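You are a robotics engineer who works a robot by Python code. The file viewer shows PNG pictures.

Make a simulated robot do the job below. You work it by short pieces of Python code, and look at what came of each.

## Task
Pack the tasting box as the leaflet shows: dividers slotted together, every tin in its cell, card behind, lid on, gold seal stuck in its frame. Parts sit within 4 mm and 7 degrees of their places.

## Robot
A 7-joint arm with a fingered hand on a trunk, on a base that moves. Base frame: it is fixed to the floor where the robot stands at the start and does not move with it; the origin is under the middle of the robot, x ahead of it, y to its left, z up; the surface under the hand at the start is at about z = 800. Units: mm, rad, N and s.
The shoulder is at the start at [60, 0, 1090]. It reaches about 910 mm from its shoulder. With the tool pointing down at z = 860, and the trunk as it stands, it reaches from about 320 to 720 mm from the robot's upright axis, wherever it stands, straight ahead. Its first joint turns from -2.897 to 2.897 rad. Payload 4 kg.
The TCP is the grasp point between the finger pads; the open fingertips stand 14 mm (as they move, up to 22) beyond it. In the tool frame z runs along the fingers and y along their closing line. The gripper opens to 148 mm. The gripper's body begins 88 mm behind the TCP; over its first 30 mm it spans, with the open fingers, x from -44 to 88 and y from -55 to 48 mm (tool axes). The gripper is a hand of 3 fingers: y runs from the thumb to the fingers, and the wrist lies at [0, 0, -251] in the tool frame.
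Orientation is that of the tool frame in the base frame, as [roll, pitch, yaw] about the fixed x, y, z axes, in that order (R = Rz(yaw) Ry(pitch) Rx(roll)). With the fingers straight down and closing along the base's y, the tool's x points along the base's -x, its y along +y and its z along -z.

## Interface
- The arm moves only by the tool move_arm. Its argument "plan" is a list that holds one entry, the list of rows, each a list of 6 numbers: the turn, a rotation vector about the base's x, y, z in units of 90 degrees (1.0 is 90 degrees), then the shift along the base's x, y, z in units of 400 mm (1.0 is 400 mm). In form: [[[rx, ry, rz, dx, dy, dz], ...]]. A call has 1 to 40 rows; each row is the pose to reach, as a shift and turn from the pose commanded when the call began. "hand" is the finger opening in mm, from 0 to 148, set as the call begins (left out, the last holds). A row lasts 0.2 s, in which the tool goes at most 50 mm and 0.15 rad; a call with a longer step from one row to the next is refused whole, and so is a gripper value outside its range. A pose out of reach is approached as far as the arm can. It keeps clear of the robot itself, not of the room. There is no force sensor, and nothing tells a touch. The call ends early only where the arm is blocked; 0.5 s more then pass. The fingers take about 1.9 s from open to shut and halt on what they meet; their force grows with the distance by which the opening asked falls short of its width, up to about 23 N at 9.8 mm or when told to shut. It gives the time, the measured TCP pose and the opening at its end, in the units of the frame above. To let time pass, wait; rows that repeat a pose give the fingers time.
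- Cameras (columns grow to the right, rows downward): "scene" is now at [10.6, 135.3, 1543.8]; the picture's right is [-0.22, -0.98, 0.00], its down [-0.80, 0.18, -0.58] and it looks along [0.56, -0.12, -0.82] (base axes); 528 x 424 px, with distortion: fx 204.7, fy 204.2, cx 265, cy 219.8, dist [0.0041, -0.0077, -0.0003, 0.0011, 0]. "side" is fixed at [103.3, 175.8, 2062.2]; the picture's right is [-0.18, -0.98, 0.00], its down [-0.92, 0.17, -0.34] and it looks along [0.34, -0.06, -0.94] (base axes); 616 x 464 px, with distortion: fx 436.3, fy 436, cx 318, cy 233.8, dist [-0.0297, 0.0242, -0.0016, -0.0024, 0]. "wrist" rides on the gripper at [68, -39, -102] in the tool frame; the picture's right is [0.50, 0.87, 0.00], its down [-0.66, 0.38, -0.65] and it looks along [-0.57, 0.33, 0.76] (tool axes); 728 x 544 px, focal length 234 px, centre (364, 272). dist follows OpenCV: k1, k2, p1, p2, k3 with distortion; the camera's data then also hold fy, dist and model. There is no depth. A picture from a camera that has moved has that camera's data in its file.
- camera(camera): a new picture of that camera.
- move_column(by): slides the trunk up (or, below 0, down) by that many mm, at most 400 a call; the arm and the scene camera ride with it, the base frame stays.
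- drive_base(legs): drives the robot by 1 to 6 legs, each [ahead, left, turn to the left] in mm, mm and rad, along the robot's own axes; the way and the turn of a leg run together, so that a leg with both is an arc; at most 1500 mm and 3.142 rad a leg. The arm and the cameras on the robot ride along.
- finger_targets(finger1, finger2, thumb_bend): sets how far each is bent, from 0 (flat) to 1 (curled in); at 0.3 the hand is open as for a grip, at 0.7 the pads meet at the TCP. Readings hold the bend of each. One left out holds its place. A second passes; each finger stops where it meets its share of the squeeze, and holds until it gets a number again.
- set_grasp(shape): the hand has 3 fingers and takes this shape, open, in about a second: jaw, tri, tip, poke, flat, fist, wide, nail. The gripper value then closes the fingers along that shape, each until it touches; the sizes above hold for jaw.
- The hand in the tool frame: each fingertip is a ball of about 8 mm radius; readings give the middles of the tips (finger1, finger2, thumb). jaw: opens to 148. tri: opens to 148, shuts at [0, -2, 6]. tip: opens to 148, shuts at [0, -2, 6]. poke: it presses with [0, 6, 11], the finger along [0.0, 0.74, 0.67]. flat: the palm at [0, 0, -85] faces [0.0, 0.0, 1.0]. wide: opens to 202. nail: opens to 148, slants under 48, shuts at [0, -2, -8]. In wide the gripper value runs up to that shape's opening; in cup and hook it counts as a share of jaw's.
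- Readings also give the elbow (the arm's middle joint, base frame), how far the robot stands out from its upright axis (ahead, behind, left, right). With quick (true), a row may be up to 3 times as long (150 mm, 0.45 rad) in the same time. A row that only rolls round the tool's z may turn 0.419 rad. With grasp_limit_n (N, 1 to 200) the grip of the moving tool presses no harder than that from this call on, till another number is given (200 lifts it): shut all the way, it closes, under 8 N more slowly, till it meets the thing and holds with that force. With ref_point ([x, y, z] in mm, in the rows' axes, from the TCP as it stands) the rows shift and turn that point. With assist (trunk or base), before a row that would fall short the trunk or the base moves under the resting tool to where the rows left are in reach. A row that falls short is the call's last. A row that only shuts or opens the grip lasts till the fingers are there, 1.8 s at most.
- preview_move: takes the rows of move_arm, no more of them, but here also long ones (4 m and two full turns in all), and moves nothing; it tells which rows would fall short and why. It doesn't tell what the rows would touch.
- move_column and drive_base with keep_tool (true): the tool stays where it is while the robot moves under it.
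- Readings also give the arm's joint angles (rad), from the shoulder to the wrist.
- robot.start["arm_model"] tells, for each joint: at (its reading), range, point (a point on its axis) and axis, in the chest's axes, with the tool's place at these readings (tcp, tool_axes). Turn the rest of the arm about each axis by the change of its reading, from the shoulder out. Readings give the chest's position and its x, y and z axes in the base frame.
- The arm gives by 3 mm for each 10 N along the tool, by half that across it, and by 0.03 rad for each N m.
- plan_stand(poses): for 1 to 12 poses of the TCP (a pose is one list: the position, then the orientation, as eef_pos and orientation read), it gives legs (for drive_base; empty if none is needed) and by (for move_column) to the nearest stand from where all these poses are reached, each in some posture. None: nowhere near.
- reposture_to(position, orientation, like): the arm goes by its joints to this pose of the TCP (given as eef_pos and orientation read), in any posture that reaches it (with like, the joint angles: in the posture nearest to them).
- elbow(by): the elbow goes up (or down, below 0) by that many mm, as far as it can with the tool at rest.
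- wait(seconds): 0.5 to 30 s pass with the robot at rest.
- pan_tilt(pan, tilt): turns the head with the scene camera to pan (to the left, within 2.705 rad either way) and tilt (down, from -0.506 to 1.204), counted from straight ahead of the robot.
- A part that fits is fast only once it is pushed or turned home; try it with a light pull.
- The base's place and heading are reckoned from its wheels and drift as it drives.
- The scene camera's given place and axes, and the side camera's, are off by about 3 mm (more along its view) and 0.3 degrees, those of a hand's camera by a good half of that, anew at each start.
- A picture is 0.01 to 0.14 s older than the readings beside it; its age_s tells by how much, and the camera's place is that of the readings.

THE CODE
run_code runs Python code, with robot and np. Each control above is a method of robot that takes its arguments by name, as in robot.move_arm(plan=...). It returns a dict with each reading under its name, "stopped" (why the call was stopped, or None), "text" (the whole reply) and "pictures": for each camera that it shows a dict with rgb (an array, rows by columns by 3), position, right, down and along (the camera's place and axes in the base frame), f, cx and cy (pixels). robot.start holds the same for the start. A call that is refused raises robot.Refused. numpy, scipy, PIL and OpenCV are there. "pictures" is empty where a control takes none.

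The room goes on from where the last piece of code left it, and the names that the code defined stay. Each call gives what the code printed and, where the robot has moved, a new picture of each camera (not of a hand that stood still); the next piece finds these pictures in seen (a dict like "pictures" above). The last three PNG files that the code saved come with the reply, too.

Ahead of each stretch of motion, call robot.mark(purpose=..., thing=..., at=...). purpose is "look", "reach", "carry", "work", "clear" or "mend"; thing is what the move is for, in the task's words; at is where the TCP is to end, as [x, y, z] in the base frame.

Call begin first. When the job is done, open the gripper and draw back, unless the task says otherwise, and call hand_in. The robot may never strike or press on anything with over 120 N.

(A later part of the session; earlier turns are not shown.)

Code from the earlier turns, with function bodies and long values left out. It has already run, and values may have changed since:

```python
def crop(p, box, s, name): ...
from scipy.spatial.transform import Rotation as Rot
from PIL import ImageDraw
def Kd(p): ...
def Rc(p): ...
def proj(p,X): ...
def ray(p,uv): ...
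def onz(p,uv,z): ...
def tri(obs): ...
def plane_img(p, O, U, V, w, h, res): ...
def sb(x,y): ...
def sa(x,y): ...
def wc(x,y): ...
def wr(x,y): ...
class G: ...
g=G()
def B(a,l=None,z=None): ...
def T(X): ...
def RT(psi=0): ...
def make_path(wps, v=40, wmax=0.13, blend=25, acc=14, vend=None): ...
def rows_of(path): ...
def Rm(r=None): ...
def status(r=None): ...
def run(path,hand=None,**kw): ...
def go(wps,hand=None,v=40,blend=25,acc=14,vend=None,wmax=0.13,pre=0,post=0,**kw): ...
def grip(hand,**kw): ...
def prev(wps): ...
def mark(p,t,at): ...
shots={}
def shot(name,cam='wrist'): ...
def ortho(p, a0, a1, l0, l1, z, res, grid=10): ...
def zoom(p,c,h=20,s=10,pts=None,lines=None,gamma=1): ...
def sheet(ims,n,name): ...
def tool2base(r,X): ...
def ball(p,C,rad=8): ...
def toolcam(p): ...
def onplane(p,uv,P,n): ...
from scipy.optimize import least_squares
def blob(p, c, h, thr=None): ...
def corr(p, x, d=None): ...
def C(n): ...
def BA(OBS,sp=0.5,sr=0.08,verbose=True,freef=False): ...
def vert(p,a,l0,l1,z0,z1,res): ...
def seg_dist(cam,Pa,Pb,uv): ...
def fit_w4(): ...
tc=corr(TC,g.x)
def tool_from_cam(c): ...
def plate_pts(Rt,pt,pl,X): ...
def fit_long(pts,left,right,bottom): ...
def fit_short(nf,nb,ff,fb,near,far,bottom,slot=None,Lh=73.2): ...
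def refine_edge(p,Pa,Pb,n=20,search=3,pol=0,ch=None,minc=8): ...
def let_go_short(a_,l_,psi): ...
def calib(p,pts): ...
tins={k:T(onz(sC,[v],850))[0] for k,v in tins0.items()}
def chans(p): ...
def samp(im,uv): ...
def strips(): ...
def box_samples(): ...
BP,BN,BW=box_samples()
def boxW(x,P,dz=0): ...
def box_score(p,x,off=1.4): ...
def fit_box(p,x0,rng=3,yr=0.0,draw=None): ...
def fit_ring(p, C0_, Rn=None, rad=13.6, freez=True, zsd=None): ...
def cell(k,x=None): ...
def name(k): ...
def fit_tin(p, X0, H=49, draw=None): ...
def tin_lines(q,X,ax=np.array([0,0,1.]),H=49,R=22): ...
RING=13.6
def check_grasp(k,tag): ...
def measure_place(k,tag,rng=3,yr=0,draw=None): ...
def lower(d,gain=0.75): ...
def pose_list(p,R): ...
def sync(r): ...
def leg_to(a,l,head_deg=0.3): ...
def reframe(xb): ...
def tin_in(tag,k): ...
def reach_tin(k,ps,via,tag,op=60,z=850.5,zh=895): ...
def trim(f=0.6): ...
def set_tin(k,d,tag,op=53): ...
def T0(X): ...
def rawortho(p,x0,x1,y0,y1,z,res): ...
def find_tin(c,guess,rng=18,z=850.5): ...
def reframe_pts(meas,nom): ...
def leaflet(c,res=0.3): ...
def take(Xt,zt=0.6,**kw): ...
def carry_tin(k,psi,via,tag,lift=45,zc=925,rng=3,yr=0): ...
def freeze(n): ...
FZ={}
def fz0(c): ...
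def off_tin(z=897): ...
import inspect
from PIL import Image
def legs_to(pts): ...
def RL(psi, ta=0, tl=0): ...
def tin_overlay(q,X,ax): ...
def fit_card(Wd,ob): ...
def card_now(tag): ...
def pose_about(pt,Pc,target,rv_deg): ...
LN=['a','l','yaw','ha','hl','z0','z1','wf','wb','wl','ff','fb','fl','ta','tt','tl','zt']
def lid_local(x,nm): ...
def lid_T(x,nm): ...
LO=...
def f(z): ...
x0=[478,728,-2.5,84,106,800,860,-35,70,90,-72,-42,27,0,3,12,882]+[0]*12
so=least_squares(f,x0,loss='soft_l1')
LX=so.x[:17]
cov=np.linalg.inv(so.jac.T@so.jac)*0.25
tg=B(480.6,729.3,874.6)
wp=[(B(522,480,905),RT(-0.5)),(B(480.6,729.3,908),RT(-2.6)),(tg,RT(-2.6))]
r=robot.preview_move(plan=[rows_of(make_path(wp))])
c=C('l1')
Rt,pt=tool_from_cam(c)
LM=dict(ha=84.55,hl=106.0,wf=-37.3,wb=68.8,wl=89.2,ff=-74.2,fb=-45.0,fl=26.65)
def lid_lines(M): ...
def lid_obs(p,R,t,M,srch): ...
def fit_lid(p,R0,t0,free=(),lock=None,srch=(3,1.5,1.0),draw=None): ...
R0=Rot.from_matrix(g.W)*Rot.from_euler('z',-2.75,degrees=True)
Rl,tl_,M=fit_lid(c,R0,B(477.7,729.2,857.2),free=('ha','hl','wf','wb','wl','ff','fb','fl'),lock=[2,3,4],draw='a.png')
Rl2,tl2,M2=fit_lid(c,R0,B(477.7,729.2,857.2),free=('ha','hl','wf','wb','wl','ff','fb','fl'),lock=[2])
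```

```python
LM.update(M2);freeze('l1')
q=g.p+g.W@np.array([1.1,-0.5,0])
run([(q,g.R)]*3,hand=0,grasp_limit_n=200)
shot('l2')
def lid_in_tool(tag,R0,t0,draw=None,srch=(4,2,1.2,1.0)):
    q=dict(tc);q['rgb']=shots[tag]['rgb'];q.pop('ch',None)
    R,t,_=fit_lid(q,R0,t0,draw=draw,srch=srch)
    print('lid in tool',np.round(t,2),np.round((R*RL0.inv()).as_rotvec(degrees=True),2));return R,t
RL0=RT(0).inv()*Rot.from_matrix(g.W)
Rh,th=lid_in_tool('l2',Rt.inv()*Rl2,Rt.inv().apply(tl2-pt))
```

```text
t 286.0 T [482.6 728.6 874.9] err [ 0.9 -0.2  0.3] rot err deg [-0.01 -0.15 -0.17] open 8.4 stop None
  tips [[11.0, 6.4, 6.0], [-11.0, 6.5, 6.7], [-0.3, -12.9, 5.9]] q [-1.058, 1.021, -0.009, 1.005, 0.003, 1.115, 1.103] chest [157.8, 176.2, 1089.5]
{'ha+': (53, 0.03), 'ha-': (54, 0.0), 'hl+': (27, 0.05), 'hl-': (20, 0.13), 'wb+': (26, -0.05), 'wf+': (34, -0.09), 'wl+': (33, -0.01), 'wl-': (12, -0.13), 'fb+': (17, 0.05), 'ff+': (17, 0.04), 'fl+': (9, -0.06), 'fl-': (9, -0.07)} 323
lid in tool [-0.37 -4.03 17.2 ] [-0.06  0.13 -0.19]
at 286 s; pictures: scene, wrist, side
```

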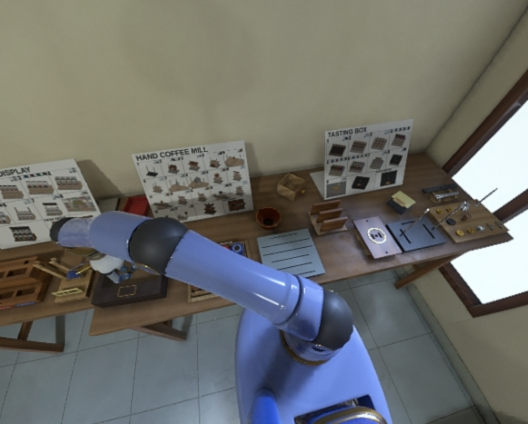

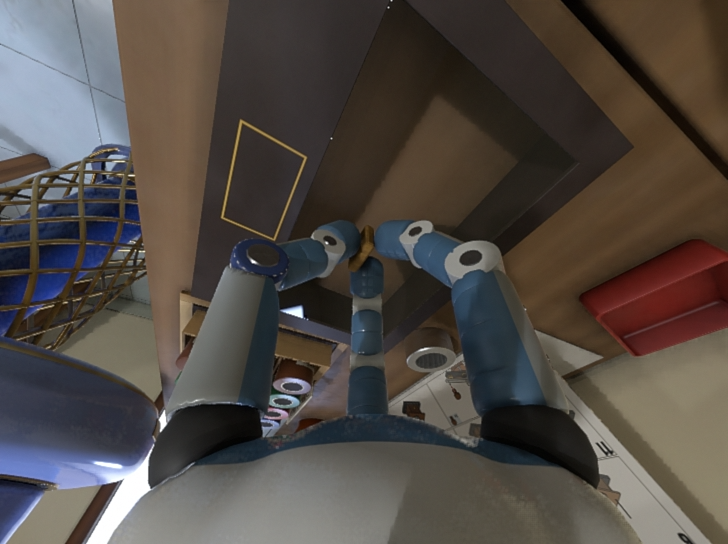

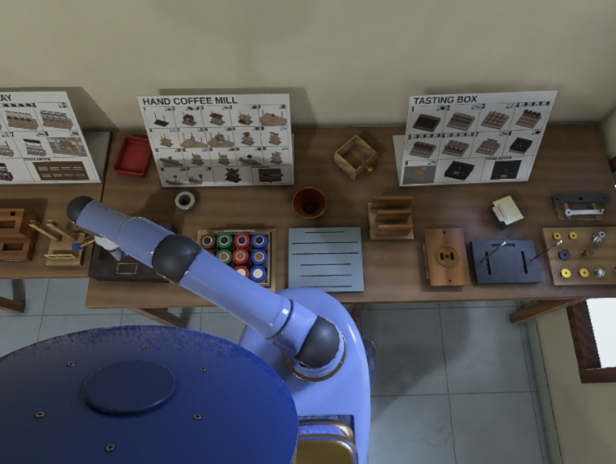

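```python
lc=T(boxW(g.box,[3.68,0])[0]);print(lc)
tg=B(lc[0]+3.6,lc[1]+0.2,947)
wp=[(g.p+[0,0,70],g.R),(B(478,690,962),RT(-2.2)),(B(lc[0]+5,lc[1]+20,962),RT(0.2)),(tg,RT(0.3))]
r=robot.preview_move(plan=[rows_of(make_path(wp))]);assert 'every row is in reach' in r['text'],r['text']
mark('carry','lid',B(lc[0]+3.6,lc[1],880))
go(wp,v=30,blend=16,acc=4,vend=3)
shot('l3');c=C('l3');Rt,pt=tool_from_cam(c);print('tool',T(pt))
Rh,th=lid_in_tool('l3',Rh,th,draw='a.png',srch=(5,3,1.5,1.0))
xb=fit_box(c,g.box,rng=4,draw='b.png')
```

```text
[453.  431.3 837.1]
t 290.5 T [457.8 432.6 948.3] err [1.2 1.1 1.3] rot err deg [ 0.17 -0.2   0.14] open 9.4 stop None
  tips [[6.2, 6.0, 4.3], [-5.4, 4.7, 2.7], [0.9, -10.9, 4.8]] q [-0.744, 0.236, -0.047, 2.147, 0.019, 0.754, 0.681] chest [157.9, 176.2, 1089.5]
tool [457.2 431.6 947.9]
{'ha+': (55, 0.1), 'ha-': (11, -0.03), 'hl+': (26, 0.21), 'hl-': (6, 0.07), 'wb+': (20, -0.33), 'wf+': (35, 0.1), 'wl+': (32, -0.16), 'wl-': (10, 0.0), 'fb+': (17, -0.02), 'ff+': (17, -0.03), 'fl+': (9, 0.03), 'fl-': (9, -0.01)} 278
lid in tool [-0.38 -3.66 16.12] [-1.59  0.93 -1.17]
box [449.29 430.84 835.98   0.39] n 30 47 rms 0.1
at 291 s; pictures: scene, wrist, side, a.png, b.png
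```

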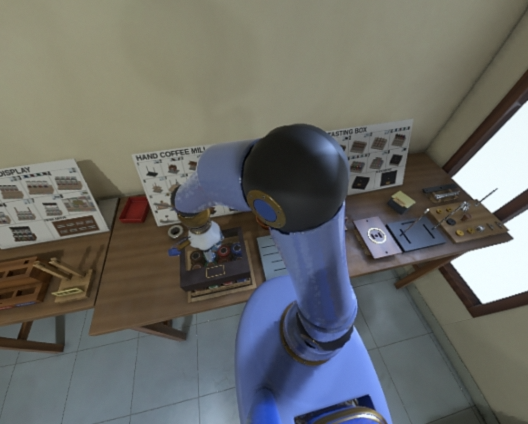

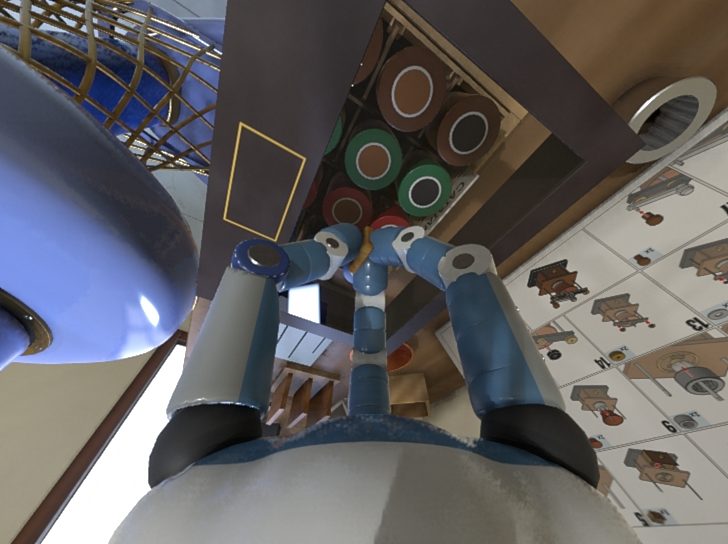

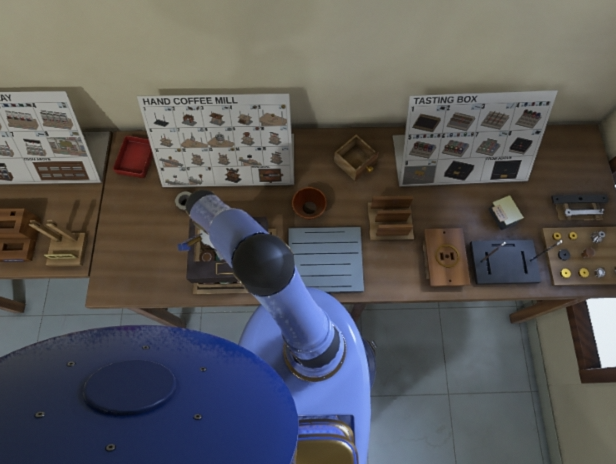

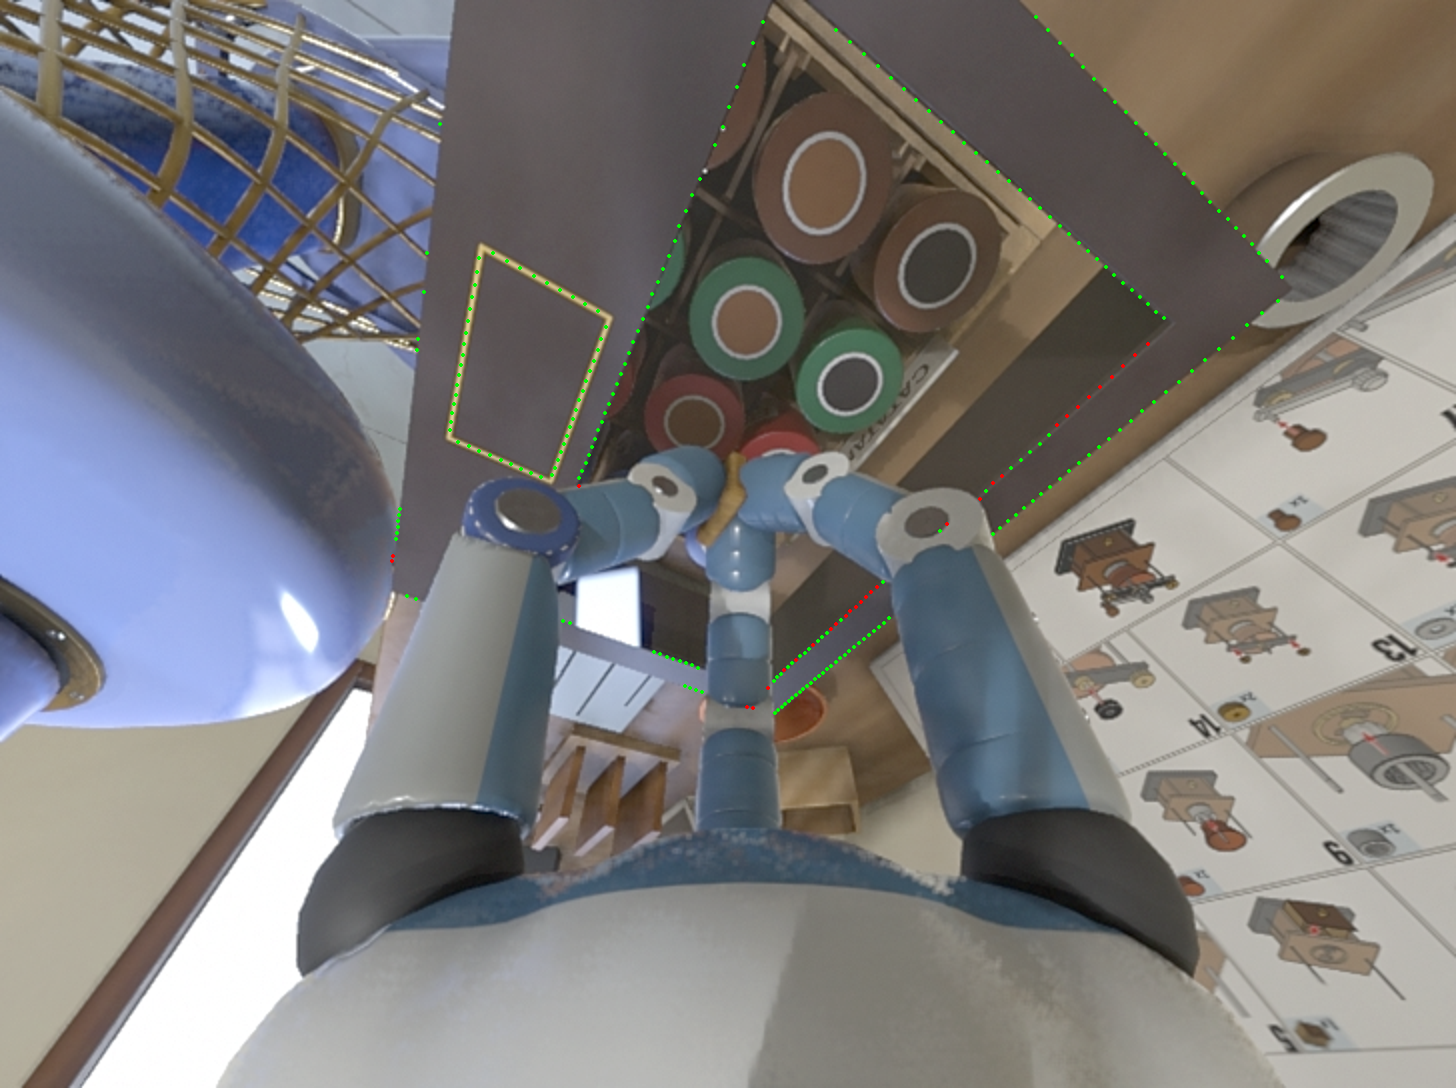

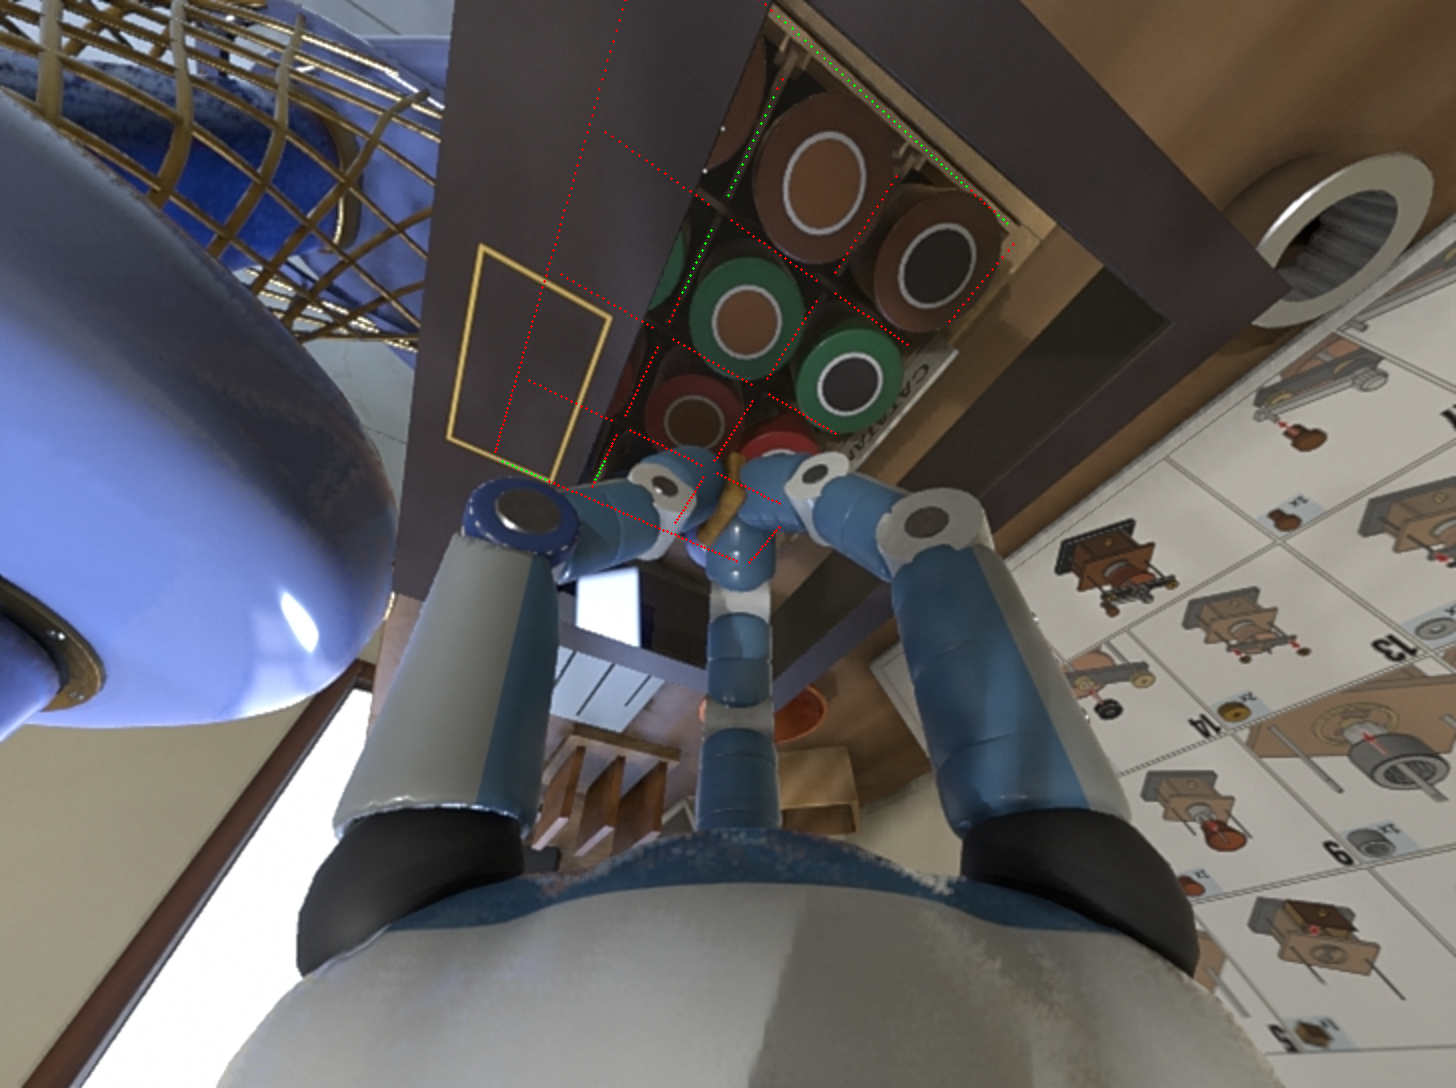

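```python
src=inspect.getsource(fit_box).replace("    na=int(","    g.bobs=(np.where(both)[0],rays)\n    na=int(");exec(src)
def box_xy(y,p,v,dz):
    c_,s2=np.cos(np.radians(y[3])),np.sin(np.radians(y[3]))
    X=(p['position']+v*((y[2]+dz-p['position'][2])/v[:,2])[:,None]-g.O)@g.W
    d=X[:,:2]-y[:2];return np.c_[c_*d[:,0]+s2*d[:,1],-s2*d[:,0]+c_*d[:,1]]
TK=list(tins.keys())
def gather(n,mask=None):
    p=C(n);xb=fit_box(p,g.box,rng=4);idx,rays=g.bobs;rg={}
    if mask is not None:
        keep=mask(BP[idx]);idx=idx[keep];rays=[r[keep] for r in rays]
    for k_ in TK:
        ce=cell(k_,xb);X0=B(ce[0],ce[1],ce[2]+19.1);uv=proj(p,X0)[0]
        if not(np.isfinite(uv).all() and 25<uv[0]<700 and 25<uv[1]<400): continue
        X,m,r=fit_ring(p,X0,rad=RING,freez=False)
        if m>=60 and r<0.45 and np.linalg.norm(X-X0)<4.5: rg[k_]=(X-p['position'])/np.linalg.norm(X-p['position'])
    return dict(p=p,xb=xb,idx=idx,rays=rays,rg=rg)
GS={n:gather(n) for n in ['t37','t38','t40','t41','c3','c4','c5','c6','c7','t32']}
GS['t37']['rg'].pop('red/white',None);GS['t40']['rg'].pop('blue/white',None)
def res_pic(G,y,TP,dz):
    r=0
    for v in G['rays']: r=r+0.5*((box_xy(y,G['p'],v,0)-BP[G['idx']])*BN[G['idx']]).sum(1)
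    rr=[3*(box_xy(y,G['p'],v[None],dz)[0]-TP[k_]) for k_,v in G['rg'].items()]
    return np.r_[r,np.ravel(rr)]
TP0={k_:(cell(k_,[0,0,0,0])[:2]) for k_ in TK}
def f(z):
    TP={k_:TP0[k_]+z[1+2*i:3+2*i] for i,k_ in enumerate(TK)};r=[z[1:25]*0.1]
    for j,G in enumerate(GS.values()): r.append(res_pic(G,z[25+4*j:29+4*j],TP,z[0]))
    return np.concatenate(r)
so=least_squares(f,np.r_[19.1,np.zeros(24),np.concatenate([G['xb'] for G in GS.values()])],loss='cauchy',f_scale=0.4)
DZ=so.x[0];TP={k_:TP0[k_]+so.x[1+2*i:3+2*i] for i,k_ in enumerate(TK)}
print('dz',DZ);print({k_:(np.round(TP[k_]-TP0[k_],1).tolist(),sum(k_ in G['rg'] for G in GS.values())) for k_ in TK})
for j,n in enumerate(GS): print(n,np.round(so.x[25+4*j:29+4*j],2),len(GS[n]['rg']),np.round(np.abs(res_pic(GS[n],so.x[25+4*j:29+4*j],TP,DZ)[len(GS[n]['idx']):]).max()/3,2))
def box_thru(n):
    G=gather(n,mask=lambda P:P[:,0]>-40)
    s_=least_squares(lambda y:res_pic(G,y,TP,DZ),G['xb'],loss='cauchy',f_scale=0.4);cov=np.linalg.inv(s_.jac.T@s_.jac)*0.1
    print('box',np.round(s_.x,2),np.round(np.sqrt(np.diag(cov)),2),list(G['rg']),np.round(s_.fun[len(G['idx']):]/3,2));return s_.x
xb=box_thru('l3')
def lid_vs_box(Rt,pt,xb,H=56.0):
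    Rw=Rt*Rh;tw=Rt.apply(th)+pt
    Rb=Rot.from_matrix(g.W)*Rot.from_euler('z',xb[3],degrees=True);cb=boxW(xb,[3.68,0])[0]
    bot=tw+Rw.apply([0,0,-H]);e=Rb.inv().apply(bot-cb);rv=(Rb.inv()*Rw).as_rotvec(degrees=True)
    print('skirt centre rel. rim centre',np.round(e,2),'turn',np.round(rv,2));return bot,cb,Rw,Rb
bot,cb,Rw,Rb=lid_vs_box(Rt,pt,xb)
```

```text
box [448.56 430.93 836.21   0.45] n 72 66 rms 0.21
box [447.55 430.99 836.48   0.54] n 58 58 rms 0.18
box [448.3  431.36 837.37   0.48] n 55 51 rms 0.15
box [448.56 431.76 835.57   0.24] n 34 49 rms 0.12
box [449.95 434.21 837.31   0.12] n 55 29 rms 0.26
box [449.85 432.98 837.15   0.09] n 48 26 rms 0.27
box [451.22 433.36 836.42   0.11] n 45 24 rms 0.23
box [450.   433.16 836.8   -0.08] n 42 21 rms 0.22
box [451.48 431.99 836.76   0.16] n 39 23 rms 0.21
box [449.3  431.3  835.67   0.38] n 116 91 rms 0.18
dz 20.66737502549142
{'brown/brown': ([0.4, -0.9], 2), 'red/white': ([0.3, -0.8], 8), 'brown/black': ([-1.2, -0.6], 7), 'green/brown': ([0.0, -0.5], 10), 'brown/white': ([0.0, 0.0], 0), 'blue/black': ([-1.1, 0.0], 1), 'blue/white': ([-0.2, 1.1], 6), 'green/white': ([-1.4, 0.6], 5), 'green/black': ([-0.1, 0.7], 8), 'red/black': ([-0.3, 0.3], 4), 'red/brown': ([2.0, 0.4], 8), 'blue/brown': ([-1.3, -1.7], 7)}
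t37 [448.55 430.95 836.21   0.47] 6 1.29
t38 [447.53 431.01 836.46   0.55] 4 1.34
t40 [448.3  431.35 837.4    0.46] 5 3.11
t41 [448.58 431.78 835.66   0.2 ] 6 3.05
c3 [449.97 434.17 837.58   0.12] 9 1.94
c4 [449.91 432.95 837.41   0.11] 8 1.95
c5 [451.22 433.27 836.42   0.16] 7 1.9
c6 [450.04 433.07 836.72   0.05] 7 1.91
c7 [451.44 431.89 836.58   0.22] 7 1.88
t32 [449.31 431.36 835.42   0.38] 7 3.02
box [449.29 430.84 835.98   0.39] n 30 47 rms 0.1
box [449.33 430.97 835.15   0.4 ] [0.08 0.11 0.73 0.06] ['brown/brown', 'brown/black', 'green/brown', 'green/black'] [-0.03 -0.04  1.64  1.47  0.54  1.03  1.27  0.91]
skirt centre rel. rim centre [ 2.11  1.46 40.69] turn [ 1.2  -1.66  1.17]
at 291 s; pictures: none, as the robot has not moved
```

```python
G3=gather('l3',mask=lambda P:P[:,0]>-40)
for k_ in TK:
    row=[]
    for n,G in list(GS.items())+[('l3',G3)]:
        if k_ in G['rg']: row.append('%s%s'%(n,np.round(box_xy(G['xb'],G['p'],G['rg'][k_][None],19.3)[0]-TP0[k_],1).tolist()))
    print(k_,' '.join(row))
for n in ['c3','c7','l3','t32','t40']:
    G=GS.get(n,G3);p=G['p'];out=[]
    for k_,v in G['rg'].items():
        X0=p['position']+v*((G['xb'][2]+19.1-p['position'][2])/v[2]);X,m,r=fit_ring(p,X0,rad=RING);out.append((k_,round(X[2],1),r))
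    print(n,np.round(G['xb'],1),out)
```

```text
box [449.29 430.84 835.98   0.39] n 30 47 rms 0.1
brown/brown t37[1.0, -0.9] t32[0.9, -0.7] l3[0.5, -0.7]
red/white t38[0.0, -0.5] t40[0.1, -0.4] t41[0.2, -0.6] c3[-0.7, -1.9] c4[-0.8, -2.1] c5[-0.7, -2.1] c6[-0.7, -2.2] c7[-0.7, -2.0]
brown/black t37[1.3, 0.8] c3[-1.0, -0.7] c4[-1.0, -0.7] c5[-1.1, -0.6] c6[-1.2, -0.5] c7[-1.3, -0.5] t32[1.2, 1.1] l3[0.7, 1.0]
green/brown t37[0.0, -0.6] t38[0.2, -0.7] t40[1.3, 0.6] t41[1.7, 1.0] c3[-0.4, -1.0] c4[-0.4, -1.1] c5[-0.4, -1.1] c6[-0.5, -1.1] c7[-0.5, -1.1] t32[-0.1, -0.5] l3[0.7, 0.6]
brown/white 
blue/black t37[0.1, -1.2]
blue/white t41[-0.5, 0.2] c3[-1.2, -0.6] c4[-1.3, -0.8] c5[-1.1, -0.7] c6[-1.0, -0.8] c7[-1.1, -0.6]
green/white t37[-1.1, 0.4] t38[-1.1, 0.3] c3[-2.4, -1.3] c4[-2.5, -1.5] t32[-1.3, 0.4]
green/black t37[2.1, 1.5] t38[2.5, 1.4] t40[2.2, 1.8] c3[0.0, 0.2] c4[0.1, 0.1] c5[0.0, 0.1] c6[0.1, 0.1] c7[-0.0, 0.1] l3[1.5, 1.6]
red/black t40[0.8, 0.0] t41[1.5, -0.1] c3[-1.1, -1.3] t32[0.4, -0.0]
red/brown t40[-0.4, 0.0] t41[0.0, -0.0] c3[1.6, 1.2] c4[1.6, 1.1] c5[1.6, 1.2] c6[1.7, 1.1] c7[1.6, 1.2] t32[-0.6, 0.0]
blue/brown t41[-0.3, -2.8] c3[-1.8, -3.5] c4[-1.8, -3.7] c5[-1.7, -3.5] c6[-1.5, -3.5] c7[-1.8, -3.4] t32[-0.9, -2.1]
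c3 [449.9 434.2 837.3   0.1] [('red/white', np.float64(855.9), 0.1), ('brown/black', np.float64(854.7), 0.1), ('green/brown', np.float64(854.9), 0.1), ('blue/white', np.float64(856.4), 0.16), ('green/white', np.float64(854.1), 0.16), ('green/black', np.float64(855.7), 0.09), ('red/black', np.float64(857.4), 0.18), ('red/brown', np.float64(857.2), 0.11), ('blue/brown', np.float64(857.7), 0.18)]
c7 [451.5 432.  836.8   0.2] [('red/white', np.float64(855.4), 0.09), ('brown/black', np.float64(853.7), 0.19), ('green/brown', np.float64(853.8), 0.12), ('blue/white', np.float64(855.5), 0.16), ('green/black', np.float64(855.0), 0.08), ('red/brown', np.float64(855.8), 0.11), ('blue/brown', np.float64(856.6), 0.2)]
l3 [449.3 430.8 836.    0.4] [('brown/brown', np.float64(856.0), 0.1), ('brown/black', np.float64(856.8), 0.12), ('green/brown', np.float64(856.2), 0.15), ('green/black', np.float64(857.9), 0.14)]
t32 [449.3 431.3 835.7   0.4] [('brown/brown', np.float64(856.6), 0.1), ('brown/black', np.float64(858.0), 0.17), ('green/brown', np.float64(856.7), 0.13), ('green/white', np.float64(855.0), 0.11), ('red/black', np.float64(859.6), 0.16), ('red/brown', np.float64(857.8), 0.13), ('blue/brown', np.float64(859.0), 0.22)]
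t40 [448.3 431.4 837.4   0.5] [('red/white', np.float64(856.7), 0.08), ('green/brown', np.float64(855.8), 0.15), ('green/black', np.float64(856.2), 0.17), ('red/black', np.float64(858.1), 0.13), ('red/brown', np.float64(857.5), 0.09)]
at 291 s; pictures: none, as the robot has not moved
```

```python
TP.update({'brown/brown':TP0['brown/brown']+[0.9,-0.8],'brown/black':TP0['brown/black']+[1.25,0.95],'green/brown':TP0['green/brown']+[1.3,0.5],'green/black':TP0['green/black']+[2.2,1.55]})
DZ=19.3
def box_thru(n):
    G=gather(n,mask=lambda P:(P[:,0]>-40)&(P[:,1]>-40));G['rg']={k_:v for k_,v in G['rg'].items() if k_ in ('brown/brown','brown/black','green/brown','green/black')}
    def f(y):
        r=res_pic(G,y,TP,DZ);return np.r_[r[:len(G['idx'])]*0.5,r[len(G['idx']):]*0.5,(y[2]-836)*0.1]
    s_=least_squares(f,G['xb'],loss='soft_l1',f_scale=0.4)
    print('box',np.round(s_.x,2),list(G['rg']),len(G['idx']),np.round(s_.fun[len(G['idx']):-1]/1.5,2));return s_.x
xb=box_thru('l3');bot,cb,Rw,Rb=lid_vs_box(Rt,pt,xb)
def lid_pose(h,dxy=(0,0)):
    dR=Rb*Rw.inv();pn=cb+Rb.apply([dxy[0],dxy[1],h])+dR.apply(pt-bot)
    return (g.p+(pn-pt),dR*g.R)
w1,w2=lid_pose(27),lid_pose(5);print(T(g.p),T(w1[0]),T(w2[0]))
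go([w1,w2],v=8,acc=3,vend=2,blend=3)
shot('l4');c=C('l4');Rt,pt=tool_from_cam(c);print('tool',T(pt))
Rh,th=lid_in_tool('l4',Rh,th,srch=(3,1.5,1.0))
xb=box_thru('l4');bot,cb,Rw,Rb=lid_vs_box(Rt,pt,xb)
ortho(c,400,560,380,560,xb[2],0.15).point(lambda v:int(255*(v/255)**0.65)).save('a.png')
```

```text
box [449.29 430.84 835.98   0.39] n 30 47 rms 0.1
box [449.08 430.93 835.13   0.32] ['brown/brown', 'brown/black', 'green/brown', 'green/black'] 61 [-0.13  0.   -0.03  0.04 -0.27 -0.2  -0.16 -0.15]
skirt centre rel. rim centre [ 2.37  1.51 40.71] turn [ 1.21 -1.66  1.25]
[456.6 431.5 947. ] [456.3 431.4 933.2] [456.3 431.4 911.2]
t 292.5 T [457.  431.7 911.1] err [ 0.7  0.2 -0.1] rot err deg [ 0.13 -0.29  0.24] open 9.4 stop None
  tips [[6.2, 6.0, 4.3], [-5.4, 4.7, 2.7], [0.9, -10.9, 4.8]] q [-0.742, 0.332, -0.045, 2.152, 0.024, 0.689, 0.695] chest [158.0, 176.2, 1089.5]
tool [455.4 431.4 910.8]
{'ha+': (55, 0.11), 'ha-': (22, -0.05), 'hl+': (26, 0.14), 'hl-': (5, 0.01), 'wb+': (17, -0.32), 'wf+': (31, 0.16), 'wl+': (32, -0.13), 'wl-': (7, 0.15), 'fb+': (17, -0.01), 'ff+': (17, -0.03), 'fl+': (9, -0.03), 'fl-': (9, -0.03)} 279
lid in tool [-0.3  -3.65 16.08] [-1.64  0.91 -1.25]
box [448.49 432.38 833.79   0.32] n 41 20 rms 0.12
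box [448.43 431.77 833.45   0.24] ['brown/brown', 'brown/black', 'green/brown', 'green/black'] 61 [-0.14 -0.71  0.14 -0.73 -0.31 -1.14  0.1  -1.14]
skirt centre rel. rim centre [-0.59 -1.08  5.33] turn [-0.16 -0.2   0.2 ]
at 292 s; pictures: scene, wrist, side, a.png
```

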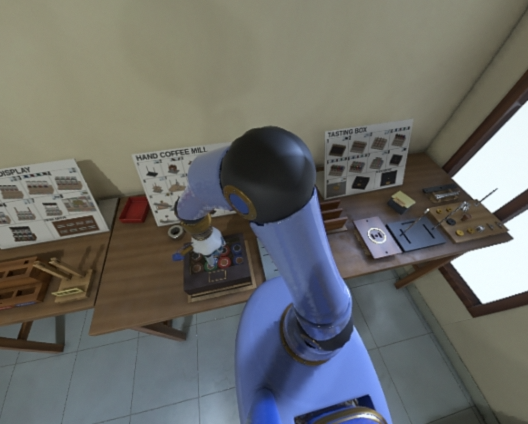

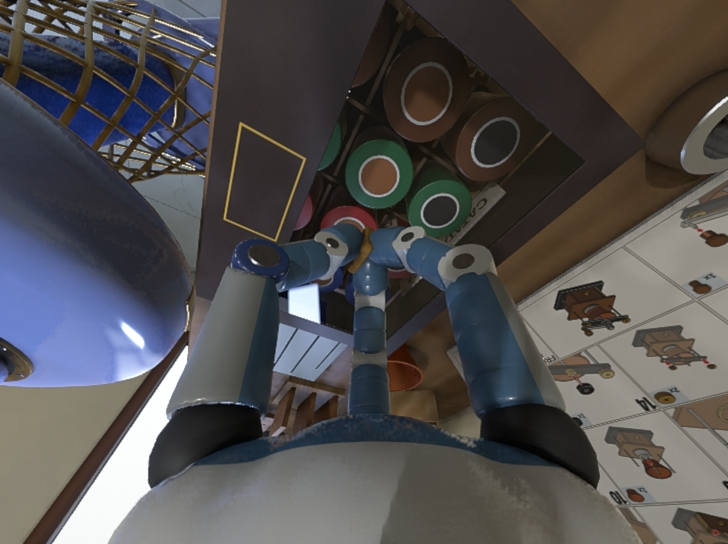

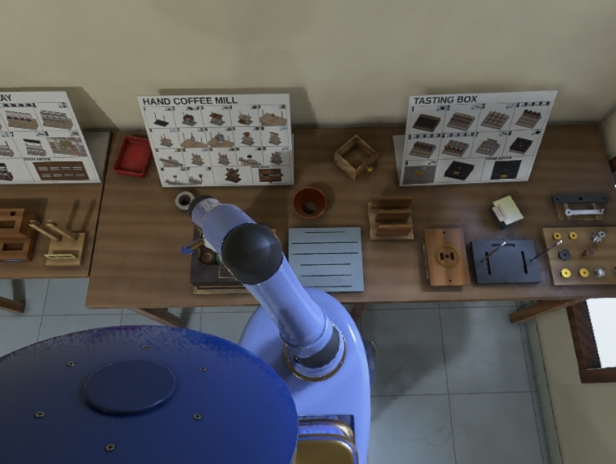

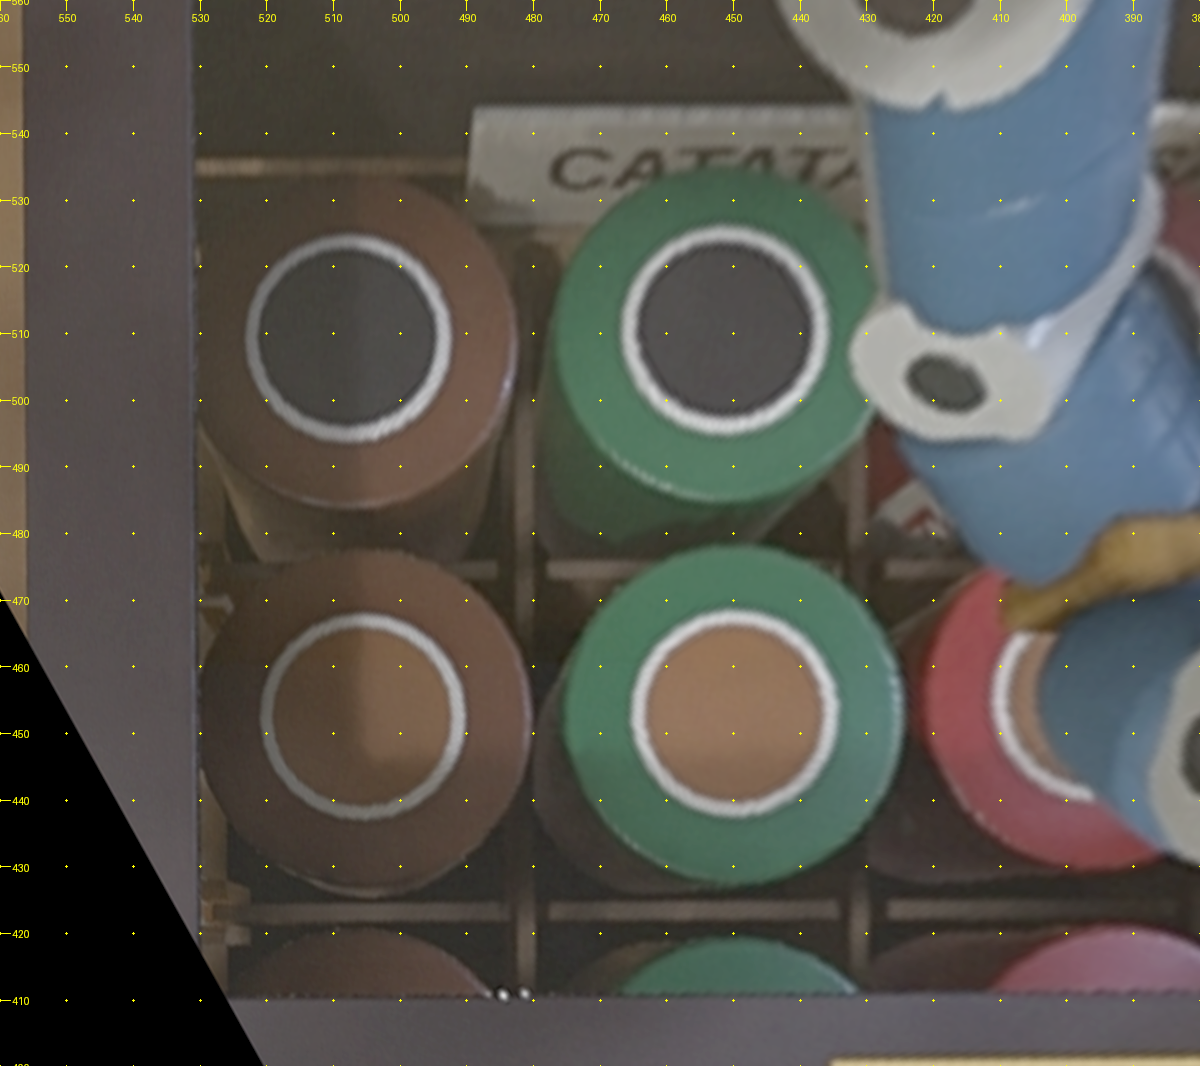

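```python
sh=g.W@np.array([0.8,0.5,0]);dR=Rot.from_euler('z',-0.15,degrees=True)
go([(g.p+sh+[0,0,-2],dR*g.R),(g.p+sh+[0,0,-13],dR*g.R)],v=4,acc=2,vend=2,blend=1)
shot('l5');c=C('l5');Rt,pt=tool_from_cam(c);print('tool',T(pt))
Rh,th=lid_in_tool('l5',Rh,th,srch=(4,2,1.5,1.0))
xb=box_thru('l5');bot,cb,Rw,Rb=lid_vs_box(Rt,pt,xb)
ortho(c,400,560,380,560,xb[2],0.15).point(lambda v:int(255*(v/255)**0.65)).save('a.png')
```

```text
t 293.7 T [458.4 432.1 899.7] err [1.3 0.2 1.5] rot err deg [ 0.13 -0.24 -0.13] open 9.4 stop None
  tips [[6.2, 6.0, 4.3], [-5.4, 4.7, 2.7], [0.9, -10.9, 4.8]] q [-0.738, 0.365, -0.045, 2.155, 0.028, 0.653, 0.7] chest [157.9, 176.2, 1089.5]
tool [457.7 431.2 899.6]
{'ha+': (55, 0.08), 'ha-': (55, -0.01), 'hl+': (26, 0.18), 'hl-': (5, -0.09), 'wb+': (13, -0.31), 'wf+': (29, 0.08), 'wl+': (32, -0.12), 'wl-': (3, 0.31), 'fb+': (17, -0.01), 'ff+': (17, -0.02), 'fl+': (9, -0.07), 'fl-': (9, -0.05)} 306
lid in tool [-0.28 -3.66 16.07] [-1.62  0.9  -1.29]
box [449.3  432.04 837.53   0.4 ] n 46 14 rms 0.19
box [449.3  430.65 835.61   0.42] ['brown/brown', 'brown/black', 'green/brown', 'green/black'] 56 [-0.17 -0.23  0.03 -0.32 -0.41 -0.56 -0.12 -0.61]
skirt centre rel. rim centre [ 0.87 -0.24 -8.02] turn [-0.22 -0.24 -0.36]
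at 294 s; pictures: scene, wrist, side, a.png
```

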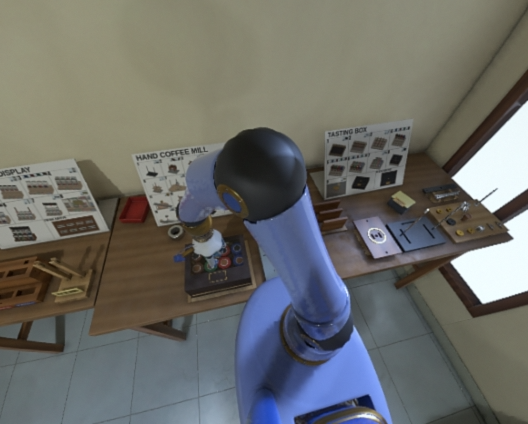

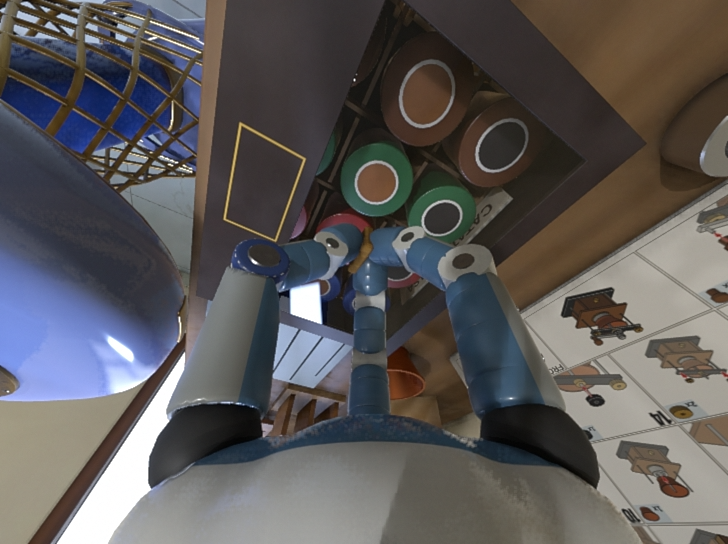

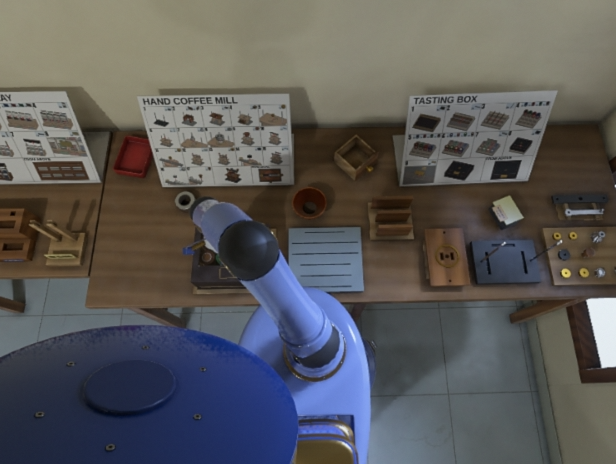

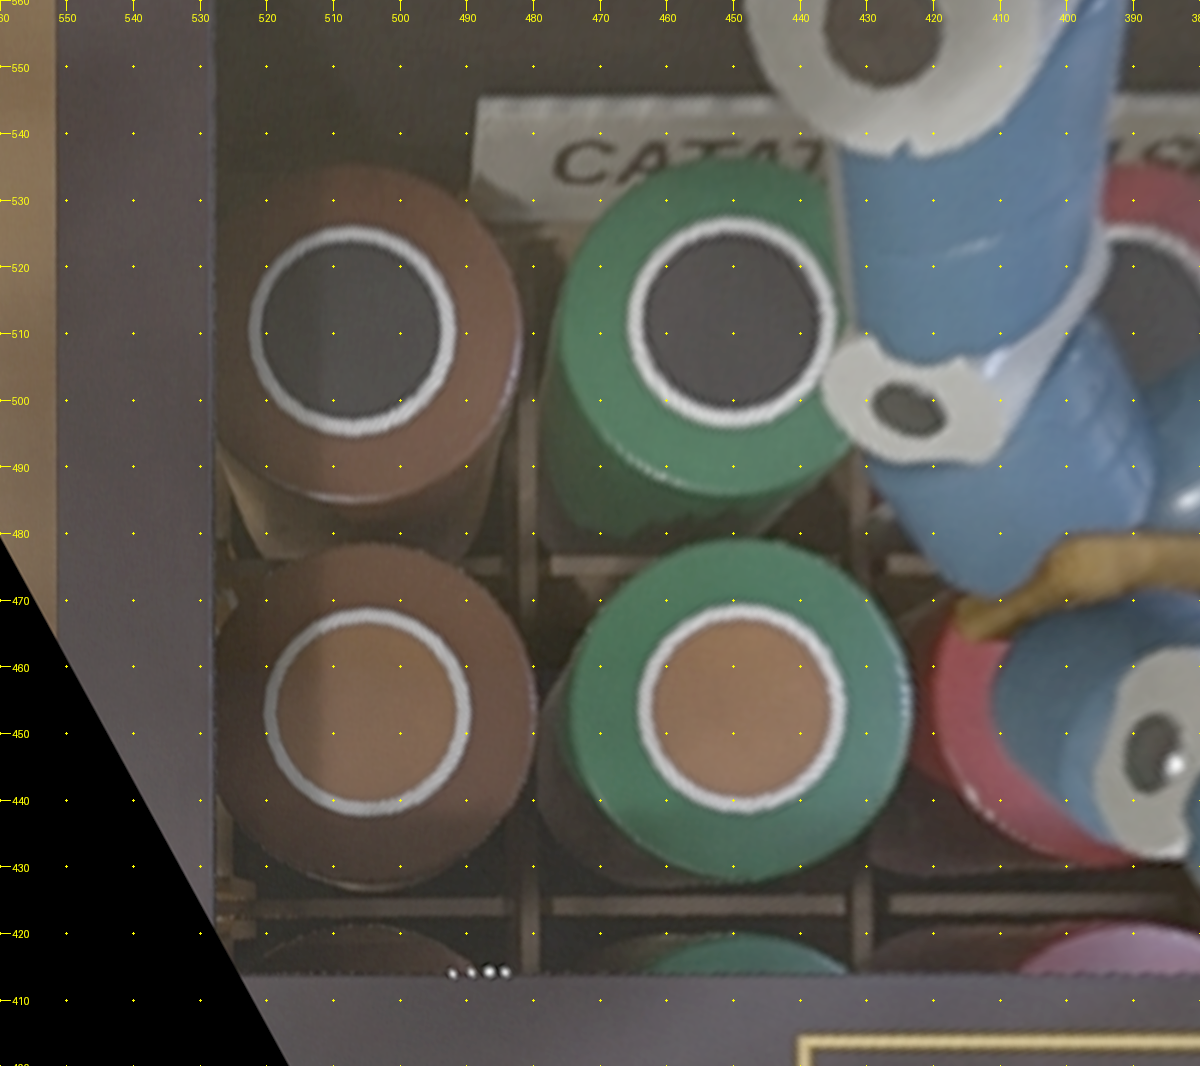

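```python
sh=g.W@np.array([-0.5,0.1,0]);dR=Rot.from_rotvec(g.W@np.radians([0.15,0.15,0.2]))
mark('work','lid',g.p+sh+[0,0,-26])
go([(g.p+sh+[0,0,-8],dR*g.R),(g.p+sh+[0,0,-26],dR*g.R)],v=7,acc=3,vend=1.0,blend=2)
shot('l6');c=C('l6');Rt,pt=tool_from_cam(c);print('tool',T(pt))
Rh,th=lid_in_tool('l6',Rh,th,srch=(4,2,1.5,1.0),draw='a.png')
xb=box_thru('l6');bot,cb,Rw,Rb=lid_vs_box(Rt,pt,xb);print('lid top',T(Rt.apply(th)+pt))
```

```text
t 295.6 T [457.2 431.9 878.7] err [ 0.6 -0.1  6.5] rot err deg [ 0.09 -0.67  0.13] open 9.4 stop None
  tips [[5.9, 4.5, 3.5], [-4.1, 5.0, 3.4], [0.9, -10.9, 4.8]] q [-0.737, 0.414, -0.038, 2.168, 0.03, 0.588, 0.691] chest [157.2, 176.9, 1089.3]
tool [455.2 431.8 878.2]
{'ha+': (53, 0.07), 'ha-': (55, -0.02), 'hl+': (26, 0.16), 'hl-': (2, 0.07), 'wb+': (16, -0.39), 'wf+': (30, 0.06), 'wl+': (31, -0.1), 'wl-': (2, 0.09), 'fb+': (17, 0.01), 'ff+': (17, 0.0), 'fl+': (9, -0.09), 'fl-': (9, -0.04)} 305
lid in tool [-0.32 -3.71 15.04] [-1.52  1.01 -1.16]
box [448.53 432.14 834.93   0.43] n 28 28 rms 0.1
box [448.48 431.64 834.51   0.31] ['brown/brown', 'brown/black', 'green/brown'] 46 [-0.2  -0.81  0.27 -0.77 -0.28 -1.4 ]
skirt centre rel. rim centre [ -0.73  -0.53 -27.27] turn [-0.08 -0.26  0.19]
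lid top [451.2 431.2 863.2]
at 296 s; pictures: scene, wrist, side, a.png
```

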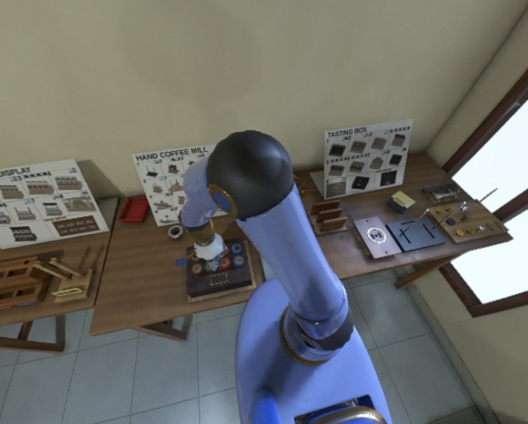

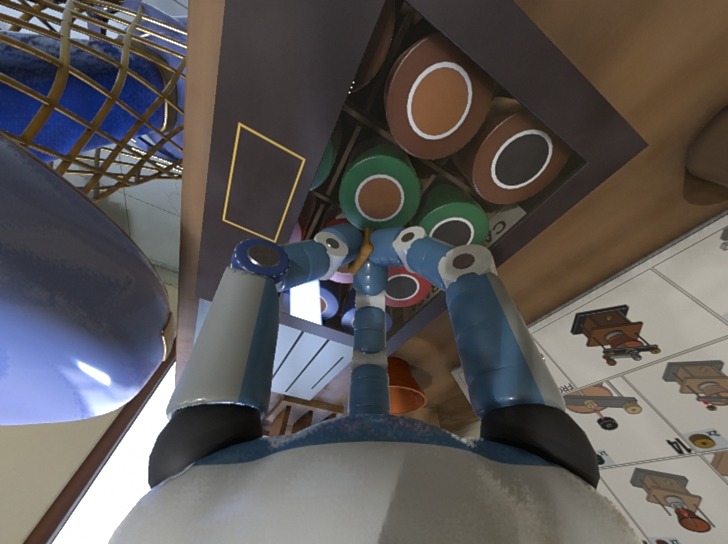

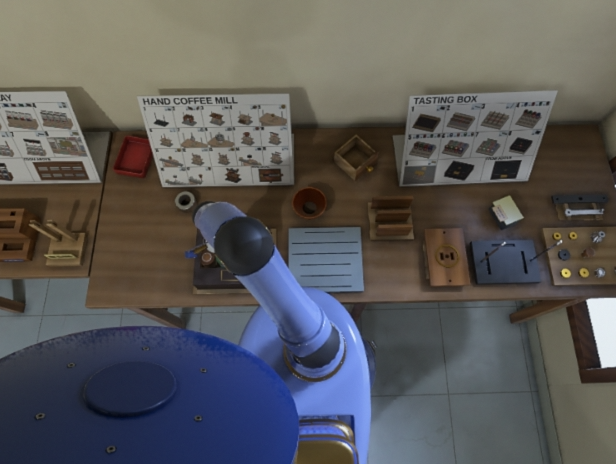

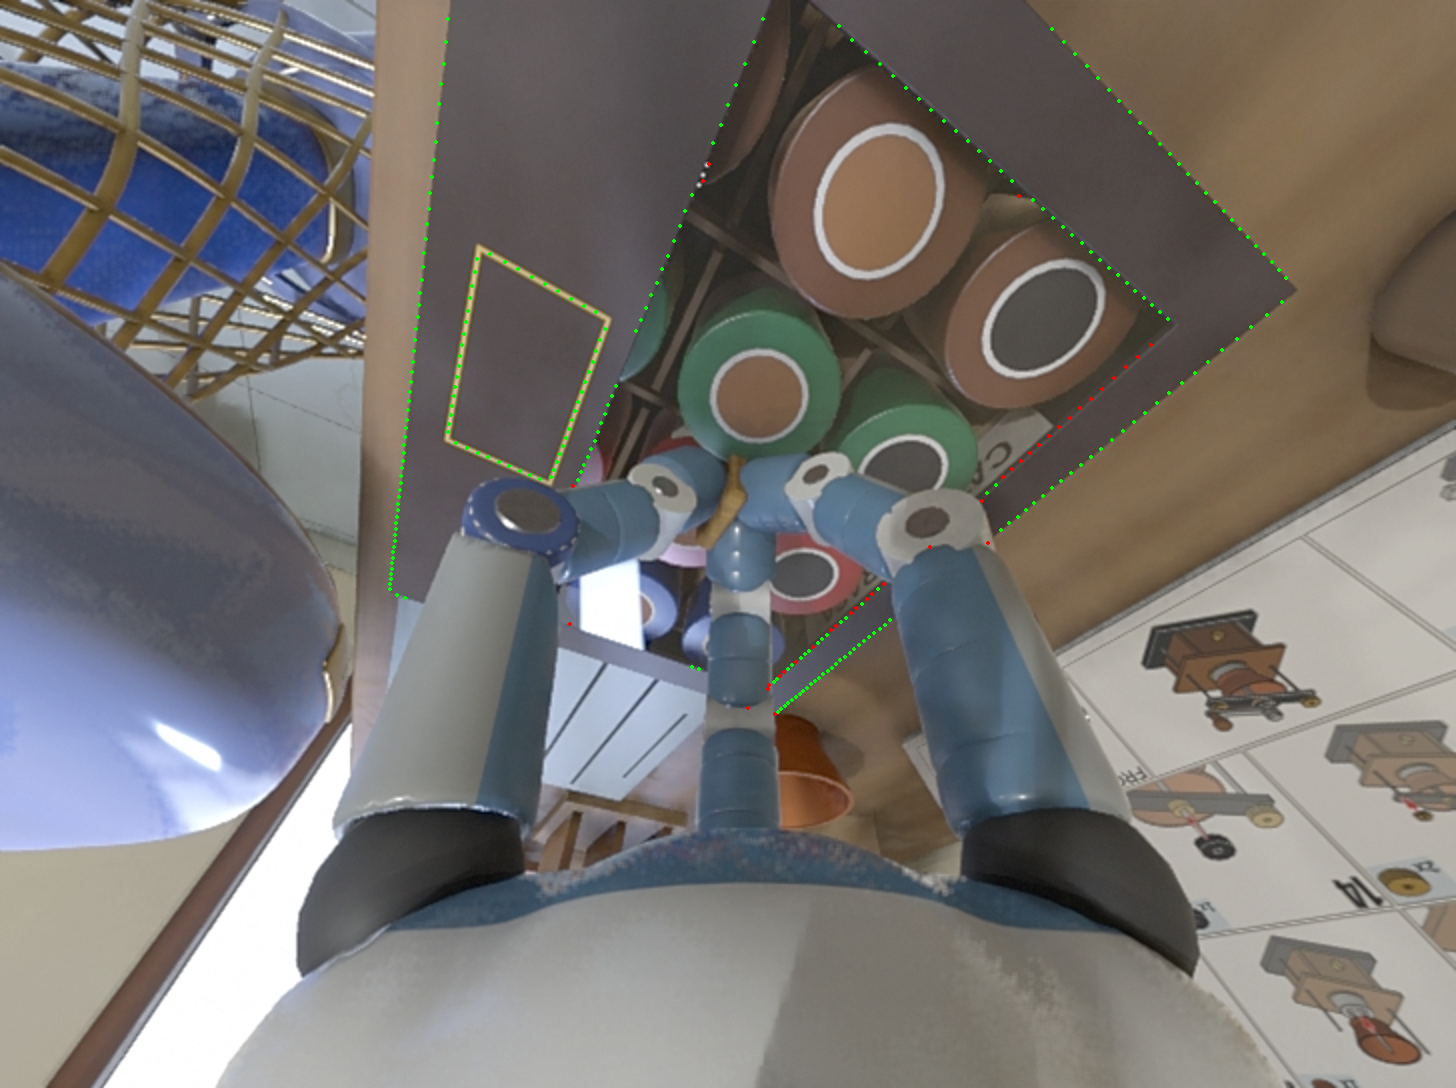

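```python
for k_ in ['brown/brown','brown/black','green/brown','red/black']:
    ce=cell(k_,xb);X,m,r=fit_ring(c,B(ce[0],ce[1],855),rad=RING);print(k_,T(X),m,r)
# base ledge height: pictures with the box's front-left corner
sheet([zoom(FZ['t34'],(366,128),45,10,gamma=0.7),zoom(FZ['t35'],(368,140),45,10,gamma=0.7)],2,'a.png')
sheet([zoom(FZ['t36'],(170,50),70,7,gamma=0.6)],1,'b.png')
s2=seen['scene']['rgb'];s=seen['side']['rgb']
sheet([Image.fromarray(s2[235:315,175:275]).resize((900,720),Image.BICUBIC),Image.fromarray(s[220:300,185:285]).resize((900,720),Image.BICUBIC)],2,'c.png')
```

```text
brown/brown [448.6 504.8 854.5] 72 0.1
brown/black [498.6 506.9 855.4] 72 0.14
green/brown [449.  455.6 855.4] 72 0.09
red/black [497.8 406.6 857.2] 59 0.2
at 296 s; pictures: a.png, b.png, c.png
```

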